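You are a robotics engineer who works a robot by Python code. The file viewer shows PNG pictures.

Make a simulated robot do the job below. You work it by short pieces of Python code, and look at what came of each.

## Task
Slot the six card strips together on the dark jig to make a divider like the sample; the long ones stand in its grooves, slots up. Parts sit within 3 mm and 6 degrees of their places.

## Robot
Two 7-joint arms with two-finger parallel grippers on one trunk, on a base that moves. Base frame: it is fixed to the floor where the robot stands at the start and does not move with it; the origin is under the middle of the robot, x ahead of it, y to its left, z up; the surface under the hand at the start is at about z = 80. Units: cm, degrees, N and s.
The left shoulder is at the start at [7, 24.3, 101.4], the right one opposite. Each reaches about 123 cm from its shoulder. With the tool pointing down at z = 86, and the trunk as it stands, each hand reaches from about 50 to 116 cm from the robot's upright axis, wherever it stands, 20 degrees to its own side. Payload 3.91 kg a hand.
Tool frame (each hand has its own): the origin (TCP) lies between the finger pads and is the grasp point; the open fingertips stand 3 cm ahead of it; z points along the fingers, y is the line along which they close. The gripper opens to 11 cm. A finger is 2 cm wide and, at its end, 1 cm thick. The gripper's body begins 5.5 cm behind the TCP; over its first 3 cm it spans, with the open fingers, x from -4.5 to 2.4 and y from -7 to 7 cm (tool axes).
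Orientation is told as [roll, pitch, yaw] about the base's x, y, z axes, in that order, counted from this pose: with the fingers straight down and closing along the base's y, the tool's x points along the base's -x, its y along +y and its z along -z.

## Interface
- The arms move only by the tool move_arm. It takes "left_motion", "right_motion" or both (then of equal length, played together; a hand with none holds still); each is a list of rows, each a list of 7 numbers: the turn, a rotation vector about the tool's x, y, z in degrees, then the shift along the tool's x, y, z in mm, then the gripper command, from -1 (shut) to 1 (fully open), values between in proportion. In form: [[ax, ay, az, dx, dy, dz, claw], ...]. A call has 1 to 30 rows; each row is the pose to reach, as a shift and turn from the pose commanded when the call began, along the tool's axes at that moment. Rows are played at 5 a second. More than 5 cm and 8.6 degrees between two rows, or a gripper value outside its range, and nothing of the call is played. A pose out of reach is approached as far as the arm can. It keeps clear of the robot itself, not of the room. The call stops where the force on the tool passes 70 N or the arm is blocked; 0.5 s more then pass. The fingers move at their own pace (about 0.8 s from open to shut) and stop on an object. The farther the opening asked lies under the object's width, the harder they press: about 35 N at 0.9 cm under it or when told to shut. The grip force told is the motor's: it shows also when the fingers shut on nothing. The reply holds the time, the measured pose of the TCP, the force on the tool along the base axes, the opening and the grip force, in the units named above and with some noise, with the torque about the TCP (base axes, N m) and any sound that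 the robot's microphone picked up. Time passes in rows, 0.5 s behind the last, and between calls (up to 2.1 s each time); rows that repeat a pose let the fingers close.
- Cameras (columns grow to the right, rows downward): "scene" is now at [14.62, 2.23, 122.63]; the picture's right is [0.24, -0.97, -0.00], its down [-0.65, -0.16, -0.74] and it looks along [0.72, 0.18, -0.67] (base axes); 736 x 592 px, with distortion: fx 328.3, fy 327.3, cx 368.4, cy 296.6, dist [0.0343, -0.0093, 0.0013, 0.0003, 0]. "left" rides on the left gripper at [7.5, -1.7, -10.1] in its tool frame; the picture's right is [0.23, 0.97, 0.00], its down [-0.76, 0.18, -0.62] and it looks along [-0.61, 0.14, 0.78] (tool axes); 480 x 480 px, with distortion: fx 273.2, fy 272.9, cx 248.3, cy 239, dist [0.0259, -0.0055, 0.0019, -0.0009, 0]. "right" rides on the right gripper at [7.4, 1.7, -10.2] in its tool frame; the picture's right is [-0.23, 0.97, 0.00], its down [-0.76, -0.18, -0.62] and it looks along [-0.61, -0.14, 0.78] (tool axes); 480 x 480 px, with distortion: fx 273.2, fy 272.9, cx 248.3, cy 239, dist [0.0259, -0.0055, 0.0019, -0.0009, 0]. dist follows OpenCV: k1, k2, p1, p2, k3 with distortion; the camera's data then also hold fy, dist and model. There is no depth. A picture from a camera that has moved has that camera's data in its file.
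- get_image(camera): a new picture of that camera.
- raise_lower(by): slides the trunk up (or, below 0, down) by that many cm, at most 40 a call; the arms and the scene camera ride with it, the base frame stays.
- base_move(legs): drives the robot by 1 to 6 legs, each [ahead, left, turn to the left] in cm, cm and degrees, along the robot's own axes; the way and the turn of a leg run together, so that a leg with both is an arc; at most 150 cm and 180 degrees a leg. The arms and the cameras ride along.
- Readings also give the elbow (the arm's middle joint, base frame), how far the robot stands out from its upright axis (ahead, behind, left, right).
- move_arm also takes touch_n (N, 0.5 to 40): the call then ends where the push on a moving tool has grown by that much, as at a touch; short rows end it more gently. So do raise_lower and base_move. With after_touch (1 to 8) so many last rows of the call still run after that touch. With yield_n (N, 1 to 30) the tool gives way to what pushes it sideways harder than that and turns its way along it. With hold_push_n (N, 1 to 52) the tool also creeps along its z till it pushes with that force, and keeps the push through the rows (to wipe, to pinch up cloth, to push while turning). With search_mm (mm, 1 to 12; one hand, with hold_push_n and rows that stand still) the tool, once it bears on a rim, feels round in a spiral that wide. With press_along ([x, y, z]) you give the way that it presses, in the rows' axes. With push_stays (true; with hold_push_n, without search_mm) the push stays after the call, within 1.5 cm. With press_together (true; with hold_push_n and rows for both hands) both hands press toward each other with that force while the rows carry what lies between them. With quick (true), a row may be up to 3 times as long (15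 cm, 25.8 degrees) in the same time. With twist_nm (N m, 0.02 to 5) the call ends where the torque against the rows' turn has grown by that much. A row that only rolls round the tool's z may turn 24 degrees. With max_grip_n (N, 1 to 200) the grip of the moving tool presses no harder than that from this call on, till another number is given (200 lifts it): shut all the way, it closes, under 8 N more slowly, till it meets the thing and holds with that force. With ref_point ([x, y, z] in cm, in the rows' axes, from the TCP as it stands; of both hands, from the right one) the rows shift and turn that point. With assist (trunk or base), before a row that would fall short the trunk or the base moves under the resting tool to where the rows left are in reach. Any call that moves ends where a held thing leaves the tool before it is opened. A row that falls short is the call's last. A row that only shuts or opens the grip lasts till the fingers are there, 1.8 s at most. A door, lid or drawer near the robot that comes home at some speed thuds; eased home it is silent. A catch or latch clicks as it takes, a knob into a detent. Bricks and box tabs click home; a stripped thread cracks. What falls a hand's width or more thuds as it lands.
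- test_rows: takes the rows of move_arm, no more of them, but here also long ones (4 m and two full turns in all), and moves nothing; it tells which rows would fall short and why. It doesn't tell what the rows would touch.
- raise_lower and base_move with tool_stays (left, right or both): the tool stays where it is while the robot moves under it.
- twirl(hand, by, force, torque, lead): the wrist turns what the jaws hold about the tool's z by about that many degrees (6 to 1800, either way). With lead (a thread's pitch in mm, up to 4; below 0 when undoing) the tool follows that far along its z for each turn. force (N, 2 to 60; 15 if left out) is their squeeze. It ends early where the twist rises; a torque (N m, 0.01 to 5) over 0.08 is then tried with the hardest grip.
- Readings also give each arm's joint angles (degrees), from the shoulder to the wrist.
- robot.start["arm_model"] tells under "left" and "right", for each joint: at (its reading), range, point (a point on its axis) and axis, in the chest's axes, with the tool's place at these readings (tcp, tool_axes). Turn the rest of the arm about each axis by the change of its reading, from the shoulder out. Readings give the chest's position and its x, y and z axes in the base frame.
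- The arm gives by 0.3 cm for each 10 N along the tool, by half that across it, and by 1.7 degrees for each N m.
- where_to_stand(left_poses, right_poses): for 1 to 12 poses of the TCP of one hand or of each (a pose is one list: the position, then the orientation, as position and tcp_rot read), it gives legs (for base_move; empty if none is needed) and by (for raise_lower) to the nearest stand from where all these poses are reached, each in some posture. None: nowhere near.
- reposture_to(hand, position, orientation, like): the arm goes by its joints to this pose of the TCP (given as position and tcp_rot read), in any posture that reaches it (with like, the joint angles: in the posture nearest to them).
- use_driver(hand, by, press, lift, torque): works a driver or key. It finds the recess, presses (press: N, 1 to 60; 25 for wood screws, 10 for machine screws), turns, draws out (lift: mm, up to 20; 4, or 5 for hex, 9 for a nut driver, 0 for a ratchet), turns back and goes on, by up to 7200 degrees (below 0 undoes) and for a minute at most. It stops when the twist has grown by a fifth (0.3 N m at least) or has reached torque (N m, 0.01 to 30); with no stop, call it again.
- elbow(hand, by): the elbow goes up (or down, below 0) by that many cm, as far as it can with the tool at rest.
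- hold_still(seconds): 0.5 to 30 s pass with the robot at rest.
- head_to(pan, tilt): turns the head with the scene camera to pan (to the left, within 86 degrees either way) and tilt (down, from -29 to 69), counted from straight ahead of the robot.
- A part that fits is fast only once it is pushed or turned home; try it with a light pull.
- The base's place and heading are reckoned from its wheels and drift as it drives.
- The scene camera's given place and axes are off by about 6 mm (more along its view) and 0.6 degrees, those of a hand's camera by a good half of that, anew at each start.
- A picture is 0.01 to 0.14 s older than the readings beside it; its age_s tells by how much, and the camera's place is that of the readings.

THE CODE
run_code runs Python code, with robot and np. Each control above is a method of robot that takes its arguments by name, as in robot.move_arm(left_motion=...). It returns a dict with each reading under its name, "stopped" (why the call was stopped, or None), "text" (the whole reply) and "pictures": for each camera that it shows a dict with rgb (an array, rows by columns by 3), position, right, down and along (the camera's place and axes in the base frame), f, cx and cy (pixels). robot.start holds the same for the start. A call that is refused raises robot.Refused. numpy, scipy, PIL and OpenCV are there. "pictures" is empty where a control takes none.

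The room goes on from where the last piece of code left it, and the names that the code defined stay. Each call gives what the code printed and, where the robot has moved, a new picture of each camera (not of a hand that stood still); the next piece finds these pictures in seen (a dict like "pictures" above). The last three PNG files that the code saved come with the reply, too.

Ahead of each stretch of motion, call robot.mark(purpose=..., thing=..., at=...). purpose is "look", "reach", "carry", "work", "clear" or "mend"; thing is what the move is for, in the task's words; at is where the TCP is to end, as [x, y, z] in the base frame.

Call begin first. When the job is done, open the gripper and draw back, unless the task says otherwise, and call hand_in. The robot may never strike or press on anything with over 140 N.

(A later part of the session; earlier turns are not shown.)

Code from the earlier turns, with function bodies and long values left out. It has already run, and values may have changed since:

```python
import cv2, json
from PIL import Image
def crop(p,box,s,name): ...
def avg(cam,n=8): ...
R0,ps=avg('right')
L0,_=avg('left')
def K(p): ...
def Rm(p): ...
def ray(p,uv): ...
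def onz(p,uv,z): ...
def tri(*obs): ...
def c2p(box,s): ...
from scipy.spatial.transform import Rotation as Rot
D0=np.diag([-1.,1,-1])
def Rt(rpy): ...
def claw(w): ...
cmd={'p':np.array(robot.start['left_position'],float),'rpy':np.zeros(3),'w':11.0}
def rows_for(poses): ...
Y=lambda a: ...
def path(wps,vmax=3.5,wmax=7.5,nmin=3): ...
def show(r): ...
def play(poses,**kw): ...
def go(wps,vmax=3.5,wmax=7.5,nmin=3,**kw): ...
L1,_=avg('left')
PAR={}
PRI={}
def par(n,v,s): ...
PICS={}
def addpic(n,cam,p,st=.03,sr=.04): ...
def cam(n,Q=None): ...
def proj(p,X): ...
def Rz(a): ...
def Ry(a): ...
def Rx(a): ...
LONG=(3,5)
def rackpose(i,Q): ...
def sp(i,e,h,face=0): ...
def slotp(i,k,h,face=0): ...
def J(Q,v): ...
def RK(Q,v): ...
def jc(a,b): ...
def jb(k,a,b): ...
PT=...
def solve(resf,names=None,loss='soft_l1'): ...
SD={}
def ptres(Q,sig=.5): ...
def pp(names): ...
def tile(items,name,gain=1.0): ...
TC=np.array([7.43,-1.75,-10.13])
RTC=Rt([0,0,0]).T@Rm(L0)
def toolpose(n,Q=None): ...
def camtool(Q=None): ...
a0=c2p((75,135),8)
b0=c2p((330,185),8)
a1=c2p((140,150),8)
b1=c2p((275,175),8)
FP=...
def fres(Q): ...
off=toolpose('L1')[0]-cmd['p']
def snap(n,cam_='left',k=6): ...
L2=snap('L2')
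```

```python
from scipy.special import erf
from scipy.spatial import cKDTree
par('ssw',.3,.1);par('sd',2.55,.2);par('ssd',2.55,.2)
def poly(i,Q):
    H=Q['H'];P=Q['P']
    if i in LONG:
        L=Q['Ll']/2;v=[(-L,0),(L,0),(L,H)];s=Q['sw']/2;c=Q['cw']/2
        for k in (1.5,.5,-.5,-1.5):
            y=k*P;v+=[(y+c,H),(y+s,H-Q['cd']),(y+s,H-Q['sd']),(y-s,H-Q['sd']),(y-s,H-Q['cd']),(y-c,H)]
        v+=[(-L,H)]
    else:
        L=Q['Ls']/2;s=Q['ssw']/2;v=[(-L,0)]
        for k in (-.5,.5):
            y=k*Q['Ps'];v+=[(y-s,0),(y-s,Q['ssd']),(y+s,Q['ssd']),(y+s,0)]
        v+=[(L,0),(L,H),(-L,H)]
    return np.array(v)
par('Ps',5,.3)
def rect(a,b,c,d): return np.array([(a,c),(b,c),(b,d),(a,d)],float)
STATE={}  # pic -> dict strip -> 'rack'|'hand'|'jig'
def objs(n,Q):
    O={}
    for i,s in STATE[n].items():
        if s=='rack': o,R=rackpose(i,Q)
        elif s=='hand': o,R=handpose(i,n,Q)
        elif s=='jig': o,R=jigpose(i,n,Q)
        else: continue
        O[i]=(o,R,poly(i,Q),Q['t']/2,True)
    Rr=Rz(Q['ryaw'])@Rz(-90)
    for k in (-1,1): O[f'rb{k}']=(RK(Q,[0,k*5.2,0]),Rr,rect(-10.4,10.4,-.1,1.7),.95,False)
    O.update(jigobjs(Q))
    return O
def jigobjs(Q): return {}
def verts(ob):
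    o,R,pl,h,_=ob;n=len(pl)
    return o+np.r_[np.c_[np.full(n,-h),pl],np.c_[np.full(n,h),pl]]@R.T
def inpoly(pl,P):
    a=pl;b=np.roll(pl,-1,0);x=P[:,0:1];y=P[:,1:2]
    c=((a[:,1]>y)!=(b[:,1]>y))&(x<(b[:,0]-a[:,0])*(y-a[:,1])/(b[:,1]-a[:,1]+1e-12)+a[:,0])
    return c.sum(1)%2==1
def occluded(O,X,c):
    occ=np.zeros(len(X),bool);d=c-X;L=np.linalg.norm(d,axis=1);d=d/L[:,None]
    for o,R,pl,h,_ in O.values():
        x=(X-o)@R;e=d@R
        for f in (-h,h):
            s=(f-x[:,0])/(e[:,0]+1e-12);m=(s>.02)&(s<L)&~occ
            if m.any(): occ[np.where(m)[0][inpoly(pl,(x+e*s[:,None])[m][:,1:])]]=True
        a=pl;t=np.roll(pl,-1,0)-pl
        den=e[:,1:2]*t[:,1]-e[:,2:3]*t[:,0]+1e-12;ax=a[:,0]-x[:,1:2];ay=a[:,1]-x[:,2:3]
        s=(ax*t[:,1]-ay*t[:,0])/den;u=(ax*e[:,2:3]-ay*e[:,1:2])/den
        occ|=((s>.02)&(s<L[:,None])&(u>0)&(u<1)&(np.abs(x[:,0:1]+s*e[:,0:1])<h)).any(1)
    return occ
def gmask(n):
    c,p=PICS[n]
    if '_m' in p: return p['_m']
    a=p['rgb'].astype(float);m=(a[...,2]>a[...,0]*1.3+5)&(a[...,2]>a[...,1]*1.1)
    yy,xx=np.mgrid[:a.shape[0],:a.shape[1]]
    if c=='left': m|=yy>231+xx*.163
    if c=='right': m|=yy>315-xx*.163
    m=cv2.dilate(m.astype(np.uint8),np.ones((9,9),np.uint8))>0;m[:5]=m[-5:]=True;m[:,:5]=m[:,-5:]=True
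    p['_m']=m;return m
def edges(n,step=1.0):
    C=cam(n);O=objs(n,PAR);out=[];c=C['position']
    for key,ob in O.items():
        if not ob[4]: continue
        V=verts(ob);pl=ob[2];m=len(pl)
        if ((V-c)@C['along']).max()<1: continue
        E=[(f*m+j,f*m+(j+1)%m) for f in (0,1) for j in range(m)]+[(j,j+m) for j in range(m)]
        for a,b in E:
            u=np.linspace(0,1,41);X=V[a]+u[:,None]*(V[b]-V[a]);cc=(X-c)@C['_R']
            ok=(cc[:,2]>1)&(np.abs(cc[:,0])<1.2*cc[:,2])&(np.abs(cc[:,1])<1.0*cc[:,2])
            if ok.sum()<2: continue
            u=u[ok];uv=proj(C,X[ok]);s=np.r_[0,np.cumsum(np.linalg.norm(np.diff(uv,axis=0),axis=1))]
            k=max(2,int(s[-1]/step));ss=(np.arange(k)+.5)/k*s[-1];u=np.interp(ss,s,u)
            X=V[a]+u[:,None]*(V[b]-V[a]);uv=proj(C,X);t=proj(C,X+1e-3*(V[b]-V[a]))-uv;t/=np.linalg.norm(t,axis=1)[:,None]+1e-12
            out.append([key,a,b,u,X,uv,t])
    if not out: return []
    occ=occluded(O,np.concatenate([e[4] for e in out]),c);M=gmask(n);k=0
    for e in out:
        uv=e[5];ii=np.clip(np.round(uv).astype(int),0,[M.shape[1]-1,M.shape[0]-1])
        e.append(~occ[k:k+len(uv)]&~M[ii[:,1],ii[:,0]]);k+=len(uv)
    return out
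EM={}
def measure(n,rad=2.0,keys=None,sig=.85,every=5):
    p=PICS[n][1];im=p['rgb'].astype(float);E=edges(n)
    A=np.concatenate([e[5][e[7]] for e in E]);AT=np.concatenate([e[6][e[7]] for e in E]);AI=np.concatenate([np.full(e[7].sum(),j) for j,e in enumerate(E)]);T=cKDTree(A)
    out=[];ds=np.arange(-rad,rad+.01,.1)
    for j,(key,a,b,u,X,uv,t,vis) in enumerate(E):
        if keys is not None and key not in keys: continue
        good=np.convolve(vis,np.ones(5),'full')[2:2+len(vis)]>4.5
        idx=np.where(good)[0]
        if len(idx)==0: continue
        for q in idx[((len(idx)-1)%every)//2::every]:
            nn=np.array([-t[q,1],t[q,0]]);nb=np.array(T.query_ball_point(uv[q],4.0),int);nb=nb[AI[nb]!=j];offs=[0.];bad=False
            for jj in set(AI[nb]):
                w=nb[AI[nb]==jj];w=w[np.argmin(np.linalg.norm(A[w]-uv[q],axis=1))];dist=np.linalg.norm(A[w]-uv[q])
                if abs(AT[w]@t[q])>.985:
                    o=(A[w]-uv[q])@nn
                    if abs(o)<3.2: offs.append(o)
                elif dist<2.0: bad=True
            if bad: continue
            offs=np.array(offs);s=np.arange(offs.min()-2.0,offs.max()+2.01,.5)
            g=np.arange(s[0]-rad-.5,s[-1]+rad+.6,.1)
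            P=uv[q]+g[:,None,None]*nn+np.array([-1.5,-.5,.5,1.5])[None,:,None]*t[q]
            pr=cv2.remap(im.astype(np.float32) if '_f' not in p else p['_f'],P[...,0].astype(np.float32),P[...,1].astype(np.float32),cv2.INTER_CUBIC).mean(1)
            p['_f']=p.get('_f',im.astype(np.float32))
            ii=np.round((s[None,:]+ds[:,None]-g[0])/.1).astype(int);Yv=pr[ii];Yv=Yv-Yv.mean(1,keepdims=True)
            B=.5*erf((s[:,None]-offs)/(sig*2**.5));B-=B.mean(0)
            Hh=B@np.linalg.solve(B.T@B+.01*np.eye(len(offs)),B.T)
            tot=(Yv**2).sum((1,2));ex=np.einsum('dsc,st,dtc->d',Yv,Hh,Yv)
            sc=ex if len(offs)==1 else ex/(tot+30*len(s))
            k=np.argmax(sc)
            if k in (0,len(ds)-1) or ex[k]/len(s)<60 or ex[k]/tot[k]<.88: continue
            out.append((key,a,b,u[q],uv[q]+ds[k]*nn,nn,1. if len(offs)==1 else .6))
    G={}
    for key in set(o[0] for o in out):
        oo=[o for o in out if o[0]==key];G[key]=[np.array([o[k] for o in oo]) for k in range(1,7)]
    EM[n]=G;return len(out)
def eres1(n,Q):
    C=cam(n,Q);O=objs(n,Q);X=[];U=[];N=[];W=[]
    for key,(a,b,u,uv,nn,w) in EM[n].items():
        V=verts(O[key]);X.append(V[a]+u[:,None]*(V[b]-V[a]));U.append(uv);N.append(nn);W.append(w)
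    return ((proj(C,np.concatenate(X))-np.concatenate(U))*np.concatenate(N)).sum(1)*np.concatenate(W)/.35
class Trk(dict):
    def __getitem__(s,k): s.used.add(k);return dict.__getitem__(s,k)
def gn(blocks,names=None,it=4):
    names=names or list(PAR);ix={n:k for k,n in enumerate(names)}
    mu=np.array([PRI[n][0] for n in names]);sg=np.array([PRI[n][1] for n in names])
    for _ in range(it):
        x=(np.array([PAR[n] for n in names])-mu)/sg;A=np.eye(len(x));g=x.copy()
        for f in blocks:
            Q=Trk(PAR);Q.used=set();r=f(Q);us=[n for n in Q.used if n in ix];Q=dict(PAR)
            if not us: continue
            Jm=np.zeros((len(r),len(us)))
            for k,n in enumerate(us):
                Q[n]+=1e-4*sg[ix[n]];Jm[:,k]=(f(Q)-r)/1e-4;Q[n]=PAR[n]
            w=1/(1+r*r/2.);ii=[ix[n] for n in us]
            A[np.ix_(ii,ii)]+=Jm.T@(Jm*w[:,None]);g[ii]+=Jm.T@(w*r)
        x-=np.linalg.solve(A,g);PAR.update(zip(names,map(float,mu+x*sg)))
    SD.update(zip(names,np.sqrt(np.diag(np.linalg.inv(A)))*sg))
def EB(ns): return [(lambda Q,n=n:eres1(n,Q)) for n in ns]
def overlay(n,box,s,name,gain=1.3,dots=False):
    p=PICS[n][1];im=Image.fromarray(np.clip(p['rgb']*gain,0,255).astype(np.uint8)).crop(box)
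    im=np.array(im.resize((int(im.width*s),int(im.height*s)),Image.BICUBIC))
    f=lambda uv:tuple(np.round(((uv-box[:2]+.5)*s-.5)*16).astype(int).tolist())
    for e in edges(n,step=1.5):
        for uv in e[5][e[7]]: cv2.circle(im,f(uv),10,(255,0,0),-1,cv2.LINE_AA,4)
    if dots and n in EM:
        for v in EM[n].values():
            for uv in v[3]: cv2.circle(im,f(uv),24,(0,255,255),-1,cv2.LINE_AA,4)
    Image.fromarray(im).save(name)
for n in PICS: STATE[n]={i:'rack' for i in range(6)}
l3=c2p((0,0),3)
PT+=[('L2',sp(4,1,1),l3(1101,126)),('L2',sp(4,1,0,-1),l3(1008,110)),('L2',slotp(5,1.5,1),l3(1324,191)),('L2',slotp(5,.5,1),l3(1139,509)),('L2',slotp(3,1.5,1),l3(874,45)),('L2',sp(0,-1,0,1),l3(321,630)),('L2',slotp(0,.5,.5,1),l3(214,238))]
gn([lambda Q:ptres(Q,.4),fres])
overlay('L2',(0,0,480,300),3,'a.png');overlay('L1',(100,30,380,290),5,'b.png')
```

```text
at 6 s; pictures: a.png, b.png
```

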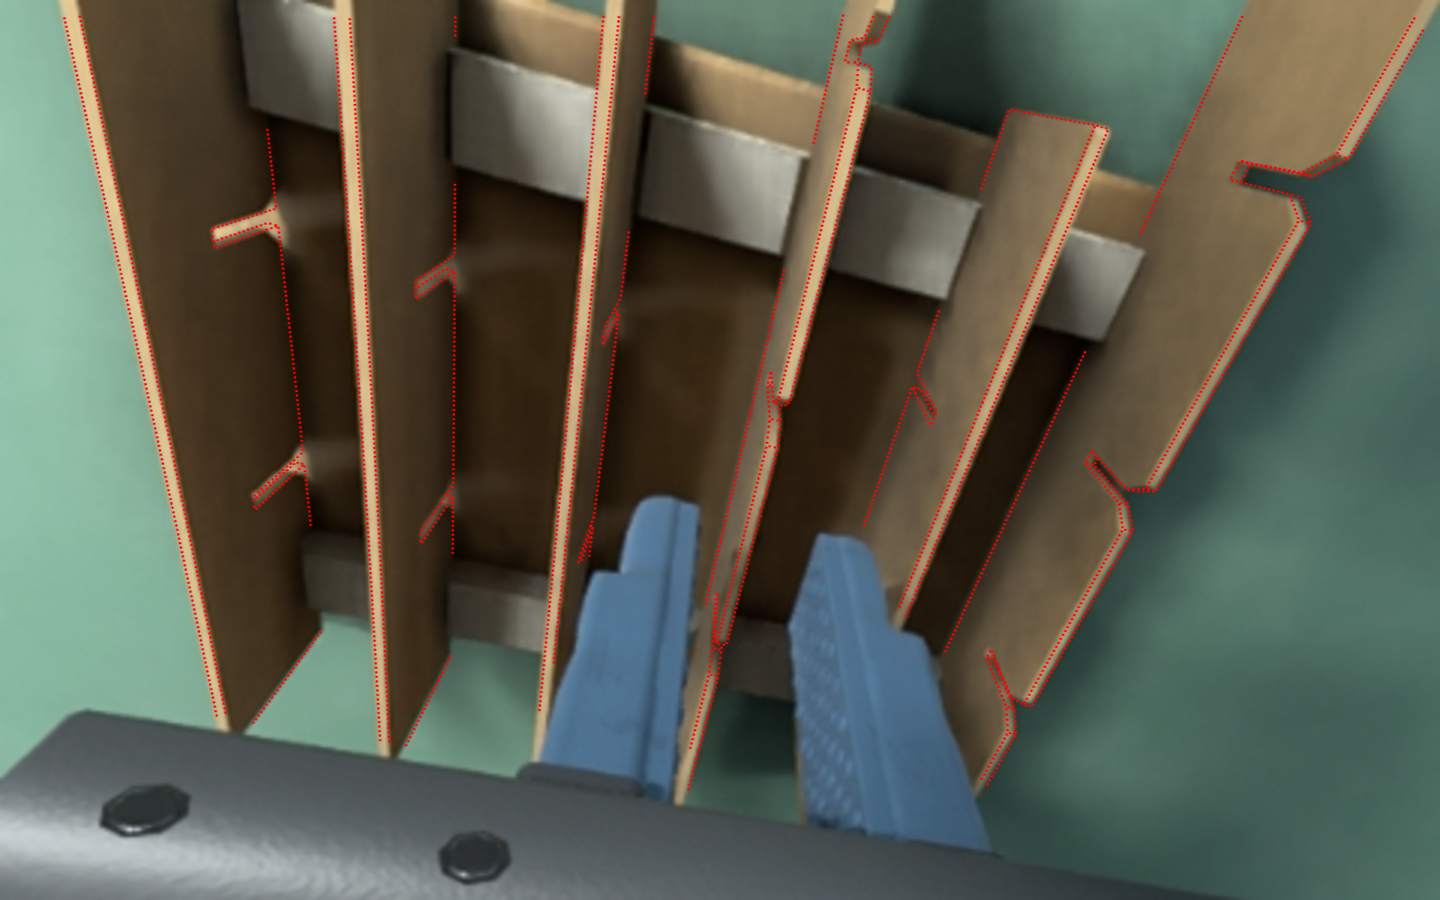

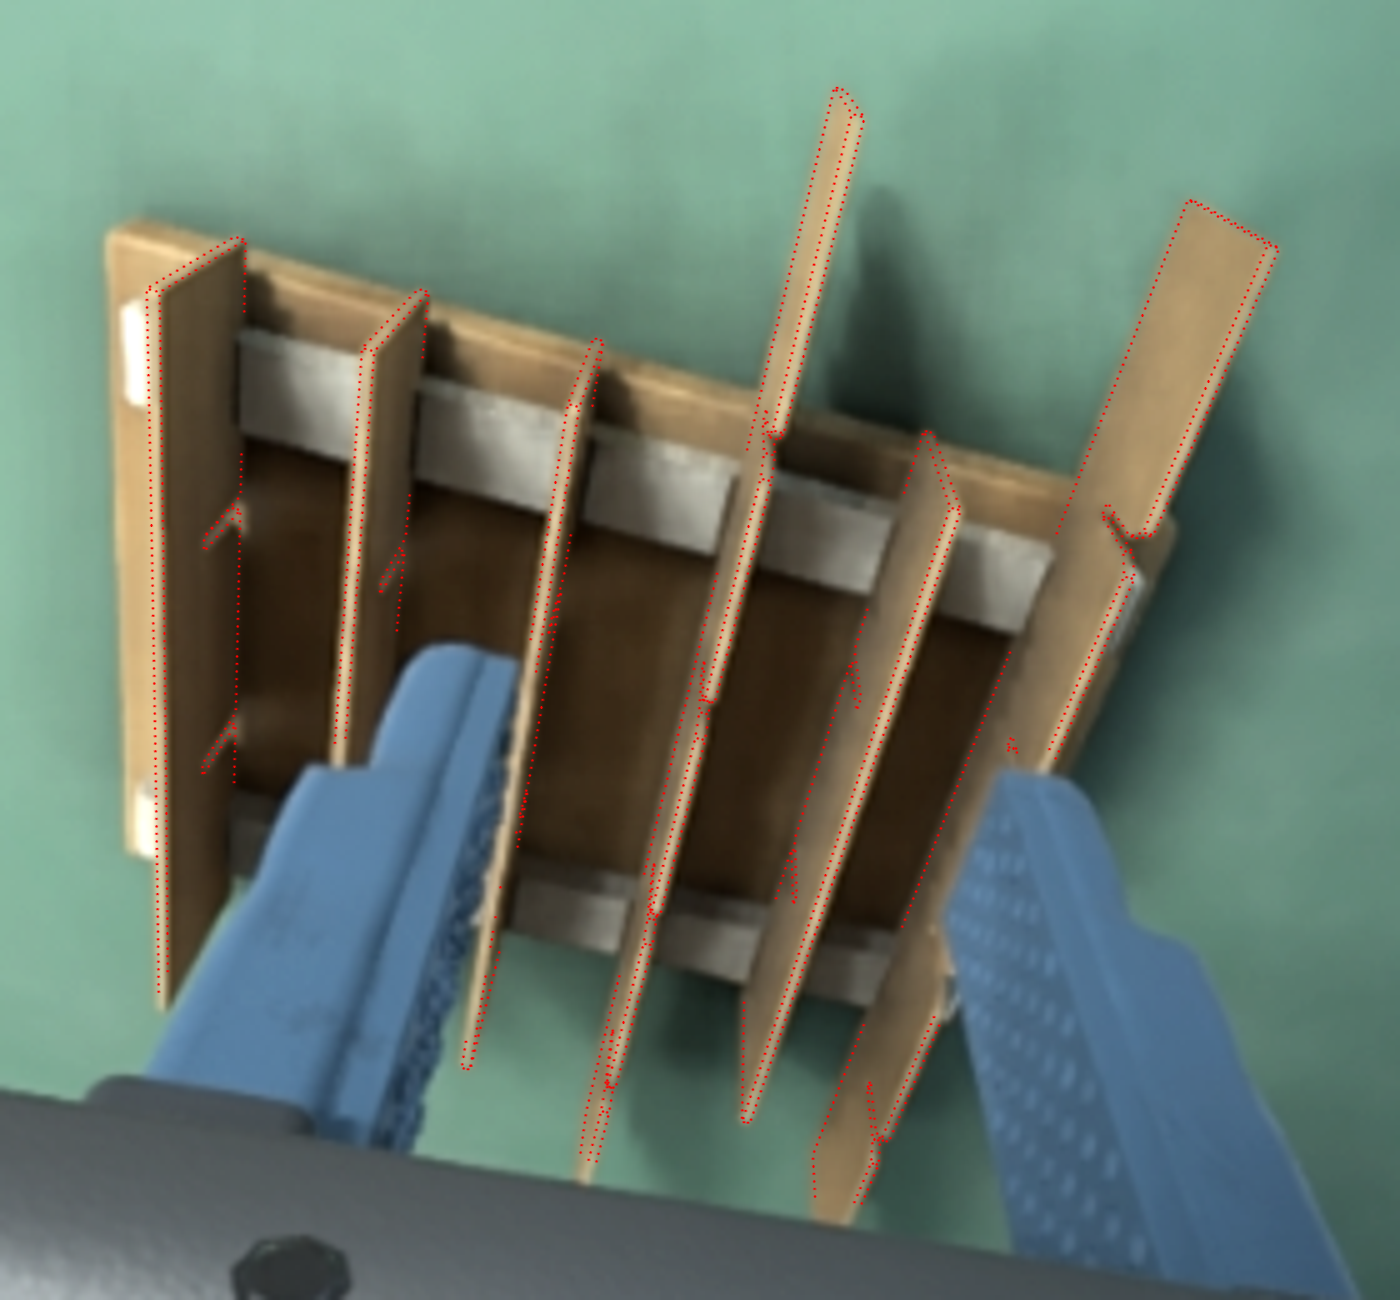

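```python
import time;t0=time.time()
NS=['S0','R0','L1','L2']
for it in range(3):
    print([measure(n,rad=1.5,every=4) for n in NS])
    gn([lambda Q:ptres(Q,.5),fres]+EB(NS),it=3)
print(time.time()-t0,[np.round(eres1(n,PAR).std()*.35,2) for n in NS])
pp([n for n in PAR])
for i in range(6): print(rackpose(i,PAR)[0])
print(toolpose('L2')[0],camtool()['position'])
tile([(L2,(60,55,110,95),14),(L2,(400,35,460,85),12)],'a.png',1.5)
tile([(R0,(370,105,445,145),16)],'b.png',1.2)
```

```text
[150, 258, 495, 872]
[201, 282, 508, 884]
[203, 286, 507, 883]
5.877371549606323 [np.float64(0.25), np.float64(0.3), np.float64(0.18), np.float64(0.17)]
rx=65.676(0.030)  ry=-0.294(0.056)  ryaw=-0.864(0.105)  rz=81.779(0.098)  rp=3.403(0.010)  H=5.049(0.022)  Ls=14.867(0.038)  Ll=24.876(0.064)  t=0.219(0.001)  P=4.976(0.015)  sw=0.285(0.010)  cw=0.878(0.032)  cd=0.631(0.044)  jx=60.883(0.087)  jy=36.170(0.051)  jyaw=-0.912(0.155)  jz=81.587(0.139)  ja=9.403(0.066)  jb=14.460(0.053)  bh=1.628(0.106)  bw=1.334(0.024)  ba=4.096(0.077)  bp=10.146(0.053)  ra=10.917(0.041)  rb=6.878(0.033)  du0=0.003(0.015)  dv0=0.004(0.030)  ln0=0.623(0.109)  dy0=0.051(0.070)  du1=-0.011(0.012)  dv1=0.002(0.031)  ln1=0.590(0.105)  dy1=0.009(0.066)  du2=-0.002(0.010)  dv2=0.030(0.034)  ln2=0.296(0.090)  dy2=-0.008(0.065)  du3=0.008(0.009)  dv3=0.028(0.034)  ln3=0.057(0.092)  dy3=0.010(0.064)  du4=0.016(0.012)  dv4=0.064(0.035)  ln4=-0.224(0.121)  dy4=0.060(0.071)  du5=-0.015(0.015)  dv5=0.034(0.037)  ln5=-0.226(0.118)  dy5=-0.056(0.070)  left_t0=-0.039(0.025)  left_r0=0.011(0.071)  left_t1=0.515(0.037)  left_r1=0.192(0.088)  left_t2=0.221(0.067)  left_r2=-0.137(0.070)  right_t0=0.060(0.108)  right_r0=0.115(0.102)  right_t1=0.157(0.090)  right_r1=0.453(0.133)  right_t2=0.460(0.098)  right_r2=-0.018(0.097)  scene_t0=0.210(0.140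)  scene_r0=1.107(0.107)  scene_t1=1.406(0.138)  scene_r1=-0.074(0.117)  scene_t2=-0.182(0.125)  scene_r2=0.800(0.090)  S0_t0=0.001(0.030)  S0_r0=0.007(0.040)  S0_t1=0.005(0.030)  S0_r1=-0.000(0.040)  S0_t2=-0.000(0.030)  S0_r2=0.005(0.040)  R0_t0=0.001(0.030)  R0_r0=0.002(0.040)  R0_t1=0.002(0.030)  R0_r1=0.008(0.040)  R0_t2=0.003(0.030)  R0_r2=-0.000(0.040)  L0_t0=-0.012(0.029)  L0_r0=-0.006(0.040)  L0_t1=0.005(0.030)  L0_r1=-0.004(0.039)  L0_t2=0.003(0.030)  L0_r2=-0.012(0.039)  L1_t0=0.007(0.024)  L1_r0=0.028(0.035)  L1_t1=-0.007(0.024)  L1_r1=-0.011(0.033)  L1_t2=-0.029(0.025)  L1_r2=0.044(0.032)  fw=0.964(0.009)  fz=2.996(0.049)  fy=0.081(0.017)  L2_t0=-0.012(0.024)  L2_r0=-0.016(0.036)  L2_t1=-0.002(0.024)  L2_r1=0.010(0.033)  L2_t2=0.018(0.027)  L2_r2=-0.038(0.032)  ssw=0.319(0.011)  sd=2.535(0.032)  ssd=2.546(0.200)  Ps=4.985(0.019)
[57.173 -0.162 81.779]
[60.562 -0.215 81.779]
[63.973 -0.238 81.779]
[67.386 -0.292 81.779]
[70.797 -0.307 81.779]
[74.168 -0.388 81.779]
[67.443 -0.157 90.664] [  6.895  -1.666 -10.278]
at 6 s; pictures: a.png, b.png
```

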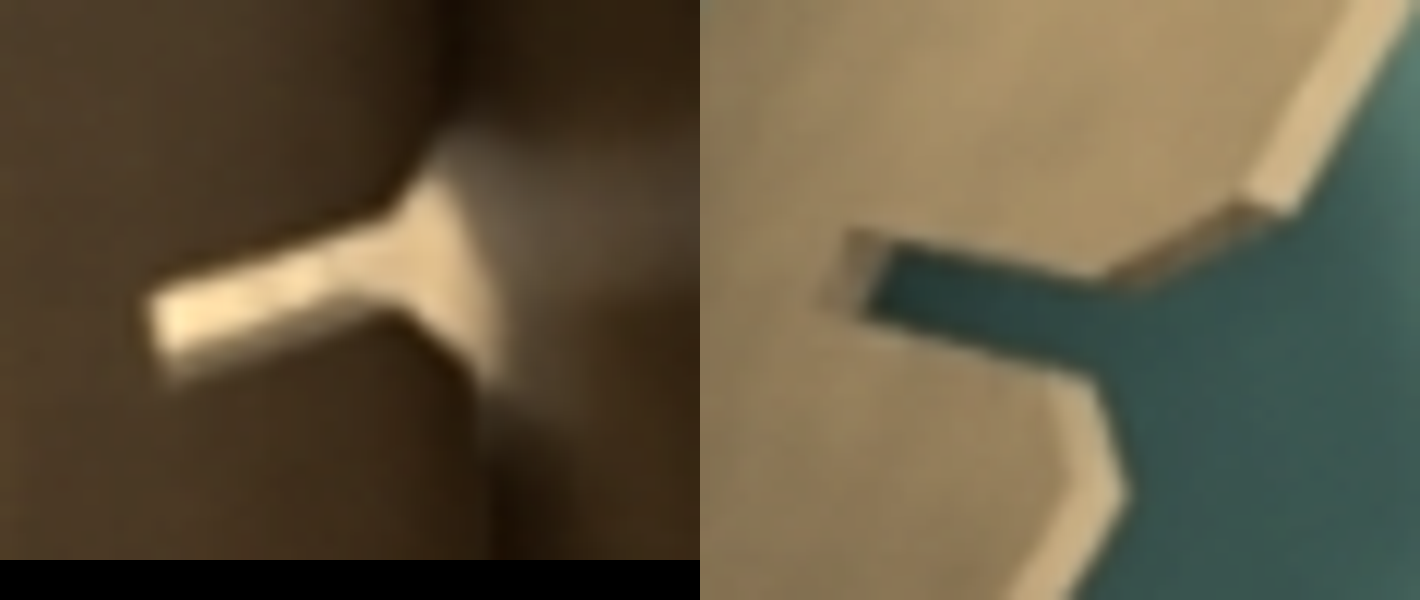

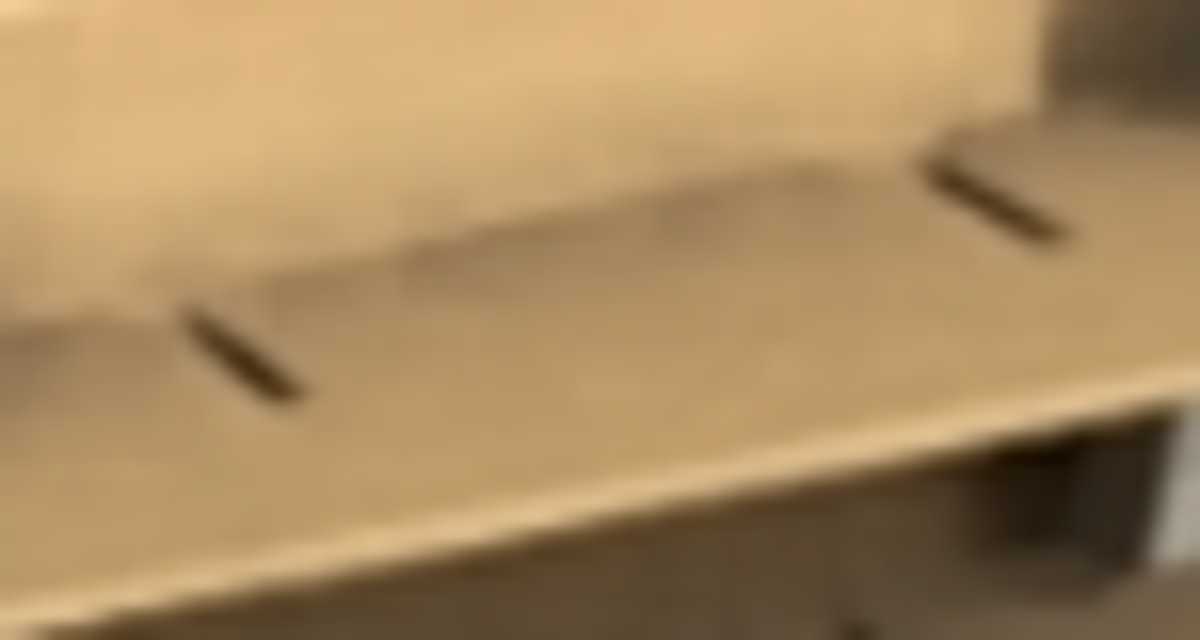

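```python
def poly(i,Q):
    H=Q['H'];P=Q['P'];s=Q['sw']/2;c=Q['cw']/2;cd=Q['cd'];sd=Q['sd']
    L=(Q['Ll'] if i in LONG else Q['Ls'])/2;v=[(-L,0),(L,0),(L,H)]
    for k in ((1.5,.5,-.5,-1.5) if i in LONG else (.5,-.5)):
        y=k*P;v+=[(y+c,H),(y+s,H-cd),(y+s,H-sd),(y-s,H-sd),(y-s,H-cd),(y-c,H)]
    v=np.array(v+[(-L,H)])
    if i not in LONG: v[:,1]=H-v[:,1]
    return v
NS=['R0','L1','L2']
for it in range(2):
    [measure(n,rad=1.5,every=4) for n in NS];gn([lambda Q:ptres(Q,.4),fres]+EB(NS),it=3)
pp(['H','Ls','Ll','P','t','sw','cw','cd','sd','rz','ryaw']+[f'ln{i}' for i in range(6)])
o=rackpose(3,PAR)[0];print(o)
off=np.array([-.22,-.1,.04])
tgt=o+[0,0,5.6]
robot.mark(purpose='reach',thing='first long card strip',at=tgt.round(1).tolist())
ps=path([(tgt-off,[.2,.1,-90.9],1.9)],vmax=1.6)
ps+=[(ps[-1][0],ps[-1][1],0)]
r=play(ps)
L3=snap('L3');crop(L3,(0,0,480,300),3,'a.png')
```

```text
H=4.956(0.023)  Ls=14.835(0.041)  Ll=24.809(0.068)  P=4.963(0.015)  t=0.220(0.001)  sw=0.300(0.008)  cw=0.881(0.032)  cd=0.603(0.042)  sd=2.501(0.031)  rz=81.871(0.099)  ryaw=-0.870(0.105)  ln0=0.338(0.105)  ln1=0.352(0.104)  ln2=0.190(0.091)  ln3=0.085(0.093)  ln4=0.024(0.125)  ln5=0.141(0.123)
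[67.388 -0.269 81.871]
t 8.1 stop None | p [67.53, -0.38, 87.66] rot [0.1, 0.2, -90.8] F [0.3, 0.4, 0.5] T [0.01, 0.02, -0.01] w 0.08 g 34.9 | cmd [67.608 -0.169 87.431] [  0.2   0.1 -90.9]
    left_joint angles: [91.4, 30.3, -84.8, 111.7, 92.6, -95.0, -9.3]
    left joints allow a turn about the tool's z of: [160.0, -180.0]
L3 tool by camera [67.527 -0.29  87.482] [  0.041   0.072 -90.776] minus cmd [-0.081 -0.121  0.051]
at 8 s; pictures: scene, left, a.png
```

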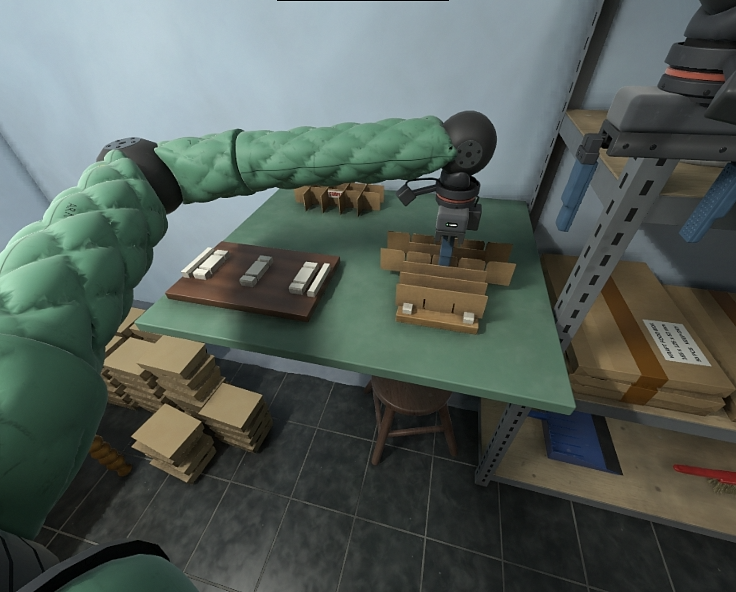

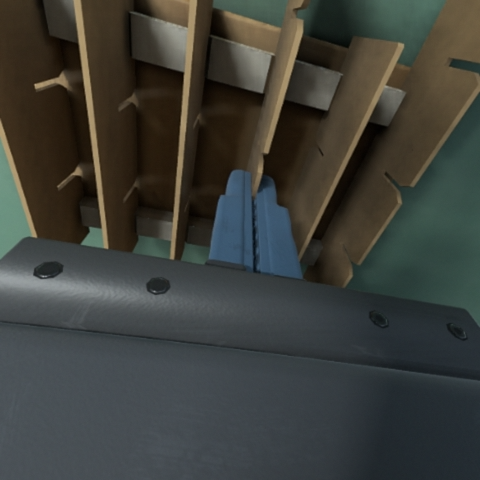

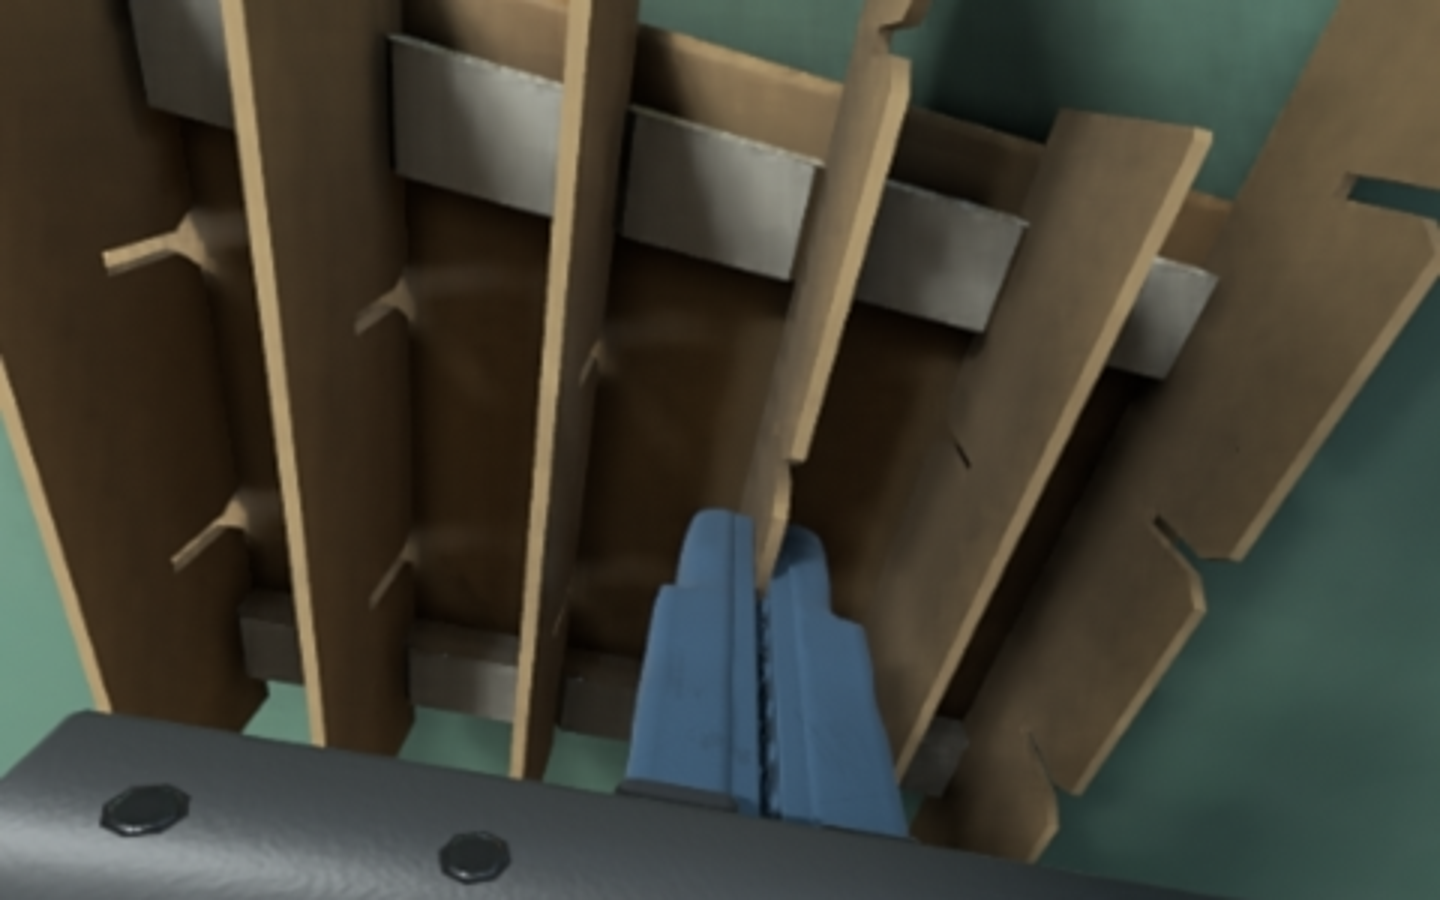

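```python
HS=np.array([[0,1,0],[1,0,0],[0,0,-1.]])
def handlocal(i,Q):
    return np.array([Q[f'hx{i}'],Q[f'hy{i}'],Q[f'hz{i}']]),HS@Rz(Q[f'ha{i}'])@Ry(Q[f'hb{i}'])@Rx(Q[f'hc{i}'])
def handpose(i,n,Q):
    o,R=toolpose(n,Q);a,B=handlocal(i,Q);return o+R@a,R@B
def grasped(i,n):
    o,R=toolpose(n);a,B=rackpose(i,PAR);l=R.T@(a-o);e=Rot.from_matrix(HS.T@R.T@B).as_euler('xyz',degrees=True);print('in hand',l,e)
    par(f'hx{i}',l[0],.03);par(f'hy{i}',0,.03);par(f'hz{i}',l[2],.04);par(f'ha{i}',0,.15);par(f'hb{i}',0,.3);par(f'hc{i}',e[0],.2)
def loosen(n,st,sr):
    for k in range(3): PRI[f'{n}_t{k}']=(0,st);PRI[f'{n}_r{k}']=(0,sr)
def pn(n): return [f'{n}_{a}{k}' for a in 'tr' for k in range(3)]
STATE['L3']={i:'rack' for i in range(6)}
for rad in (3,1.5): measure('L3',rad=rad,keys=[0,1,2,4,5]);gn(EB(['L3']),pn('L3'))
pp(pn('L3'))
grasped(3,'L3');STATE['L3'][3]='hand'
NS=['R0','L1','L2','L3']
for rad in (2.5,1.5): measure('L3',rad=rad);gn([lambda Q:ptres(Q,.4),fres]+EB(NS),it=3)
pp(pn('L3')+[f'h{a}3' for a in 'xyzabc']+['H','Ls','Ll','P','rz','jx','jy','jyaw','jz']+pn('left'))
g=J(PAR,[2.5,0,0]);tgt=g+[0,0,5.6+1.65+2.0];print(tgt)
robot.mark(purpose='carry',thing='first long card strip',at=tgt.round(1).tolist())
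p=cmd['p'].copy();rp=cmd['rpy'].copy()
r=go([(p+[0,0,3],rp,0),(p+[0,2,6.3],rp,0),(p+[-.5,10,7.2],rp,0),(tgt+[.6,-7,2.8],rp,0),(tgt+[.1,.05,0],rp,0)],vmax=3.2)
L4=snap('L4');crop(L4,(0,0,480,300),3,'a.png')
```

```text
L3_t0=-0.018(0.007)  L3_t1=-0.051(0.007)  L3_t2=0.023(0.004)  L3_r0=-0.032(0.031)  L3_r1=-0.006(0.024)  L3_r2=0.146(0.021)
in hand [-0.002 -0.13   5.565] [-0.06   0.217  0.04 ]
L3_t0=0.003(0.020)  L3_t1=-0.032(0.020)  L3_t2=0.022(0.021)  L3_r0=-0.047(0.033)  L3_r1=0.041(0.030)  L3_r2=0.104(0.028)  hx3=0.018(0.022)  hy3=-0.005(0.010)  hz3=5.574(0.037)  ha3=0.010(0.085)  hb3=-0.339(0.090)  hc3=-0.157(0.179)  H=4.927(0.019)  Ls=14.798(0.032)  Ll=24.731(0.053)  P=4.945(0.011)  rz=81.905(0.058)  jx=61.023(0.070)  jy=36.293(0.046)  jyaw=-0.605(0.134)  jz=81.627(0.108)  left_t0=-0.138(0.020)  left_t1=0.470(0.031)  left_t2=0.219(0.050)  left_r0=-0.170(0.057)  left_r1=0.509(0.070)  left_r2=0.058(0.063)
[63.523 36.267 90.877]
t 12.4 stop None | p [63.54, 36.26, 90.98] rot [0.1, 0.1, -90.8] F [-0.5, 0.1, -0.4] T [-0.04, -0.03, -0.01] w 0.08 g 34.8 | cmd [63.623 36.317 90.877] [  0.2   0.1 -90.9]
    left_joint angles: [91.2, 68.7, -80.5, 121.3, 95.4, -98.5, -37.7]
    left joints allow a turn about the tool's z of: [130.0, -210.0]
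L4 tool by camera [63.3   36.354 90.916] [  0.065  -0.03  -90.708] minus cmd [-0.324  0.037  0.039]
at 12 s; pictures: scene, left, a.png
```

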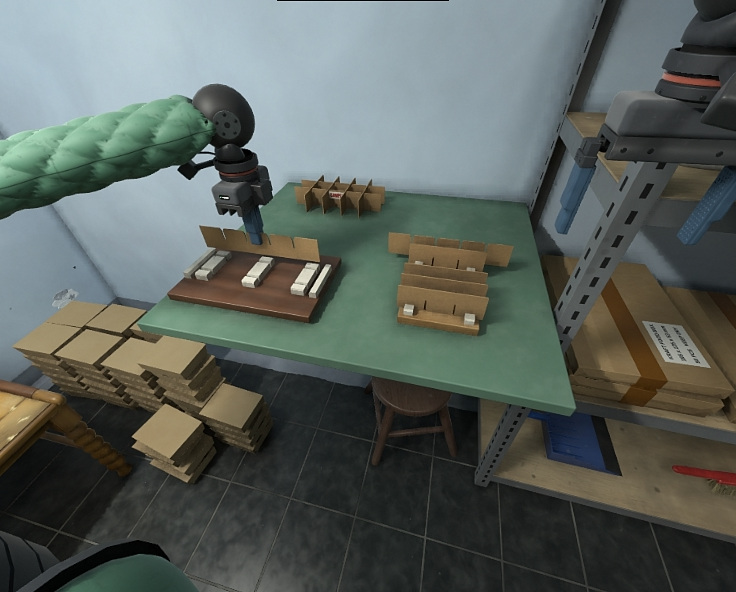

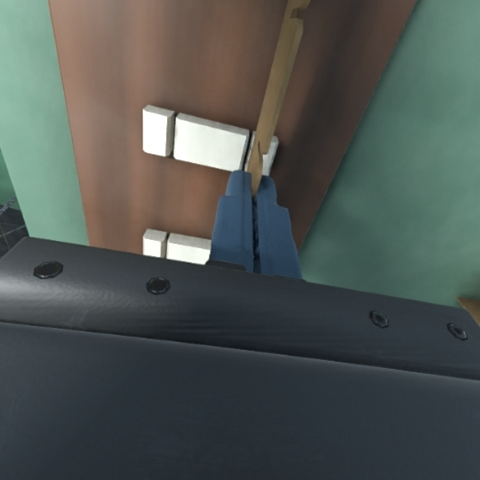

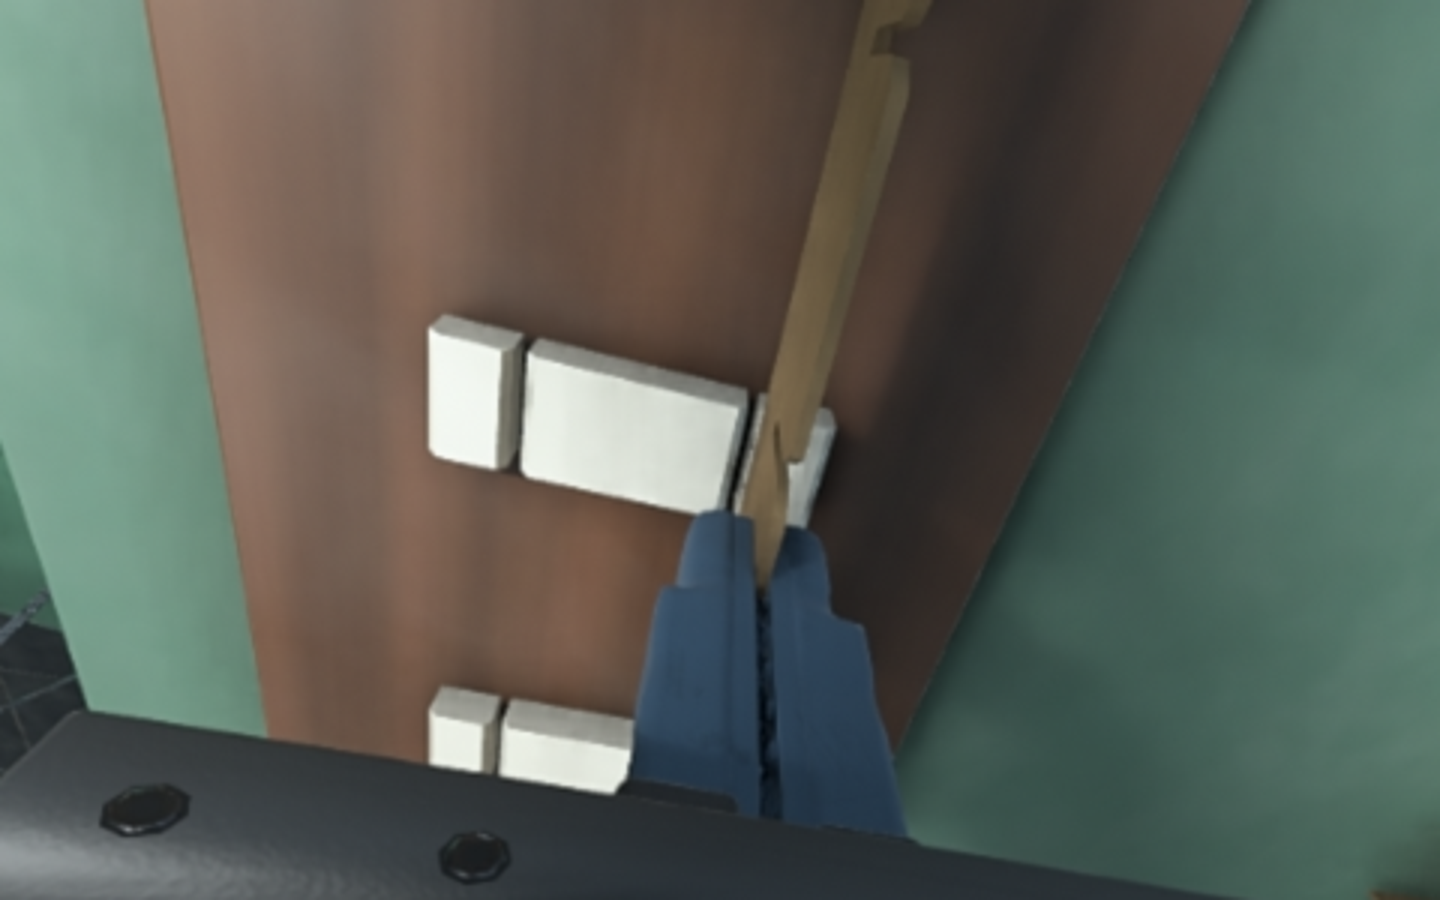

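```python
for n,v,s in [('gw',.3,.1),('gc',.3,.15),('gd',.4,.2),('gp',5,.1),('ob',.15,.15),('od',.3,.2),('es',12.9,.5),('ew',1.3,.3),('ea',4.0,.5),('eh',1.7,.4),('ph',1.6,.3)]: par(n,v,s)
def jigobjs(Q):
    O={};R=Rz(Q['jyaw']-90);h=Q['bh'];g=Q['gp']/2;w=Q['gw']/2;c=Q['gc'];d=Q['gd'];a=Q['ba']
    mid=np.array([(-g+w,0),(g-w,0),(g-w,h-d),(g-w-c,h),(-g+w+c,h),(-g+w,h-d)])
    out=np.array([(g+w,0),(a,0),(a,h-Q['od']),(a-Q['ob'],h),(g+w+c,h),(g+w,h-d)])
    for k in (-1,0,1):
        o=J(Q,[0,k*Q['bp'],0])
        O[f'jm{k}']=(o,R,mid,Q['bw'],True);O[f'jf{k}']=(o,R,out,Q['bw'],True);O[f'jn{k}']=(o,R,out*[-1,1],Q['bw'],True)
    for k in (-1,1): O[f'je{k}']=(J(Q,[0,k*(Q['es']+Q['ew']/2),0]),R,rect(-Q['ea'],Q['ea'],0,Q['eh']),Q['ew']/2,True)
    O['jp']=(J(Q,[0,0,0]),R,rect(-Q['ja'],Q['ja'],-Q['ph'],-.001),Q['jb'],True)
    return O
JK=list(jigobjs(PAR))
STATE['L4']=dict(STATE['L3'])
S4=snap('S4','scene');STATE['S4']=dict(STATE['L3'])
crop(L4,(130,95,290,265),7,'a.png')
overlay('L4',(30,0,430,280),3,'b.png',1);overlay('L0',(30,0,400,150),4,'c.png',1)
```

```text
at 12 s; pictures: a.png, b.png, c.png
```

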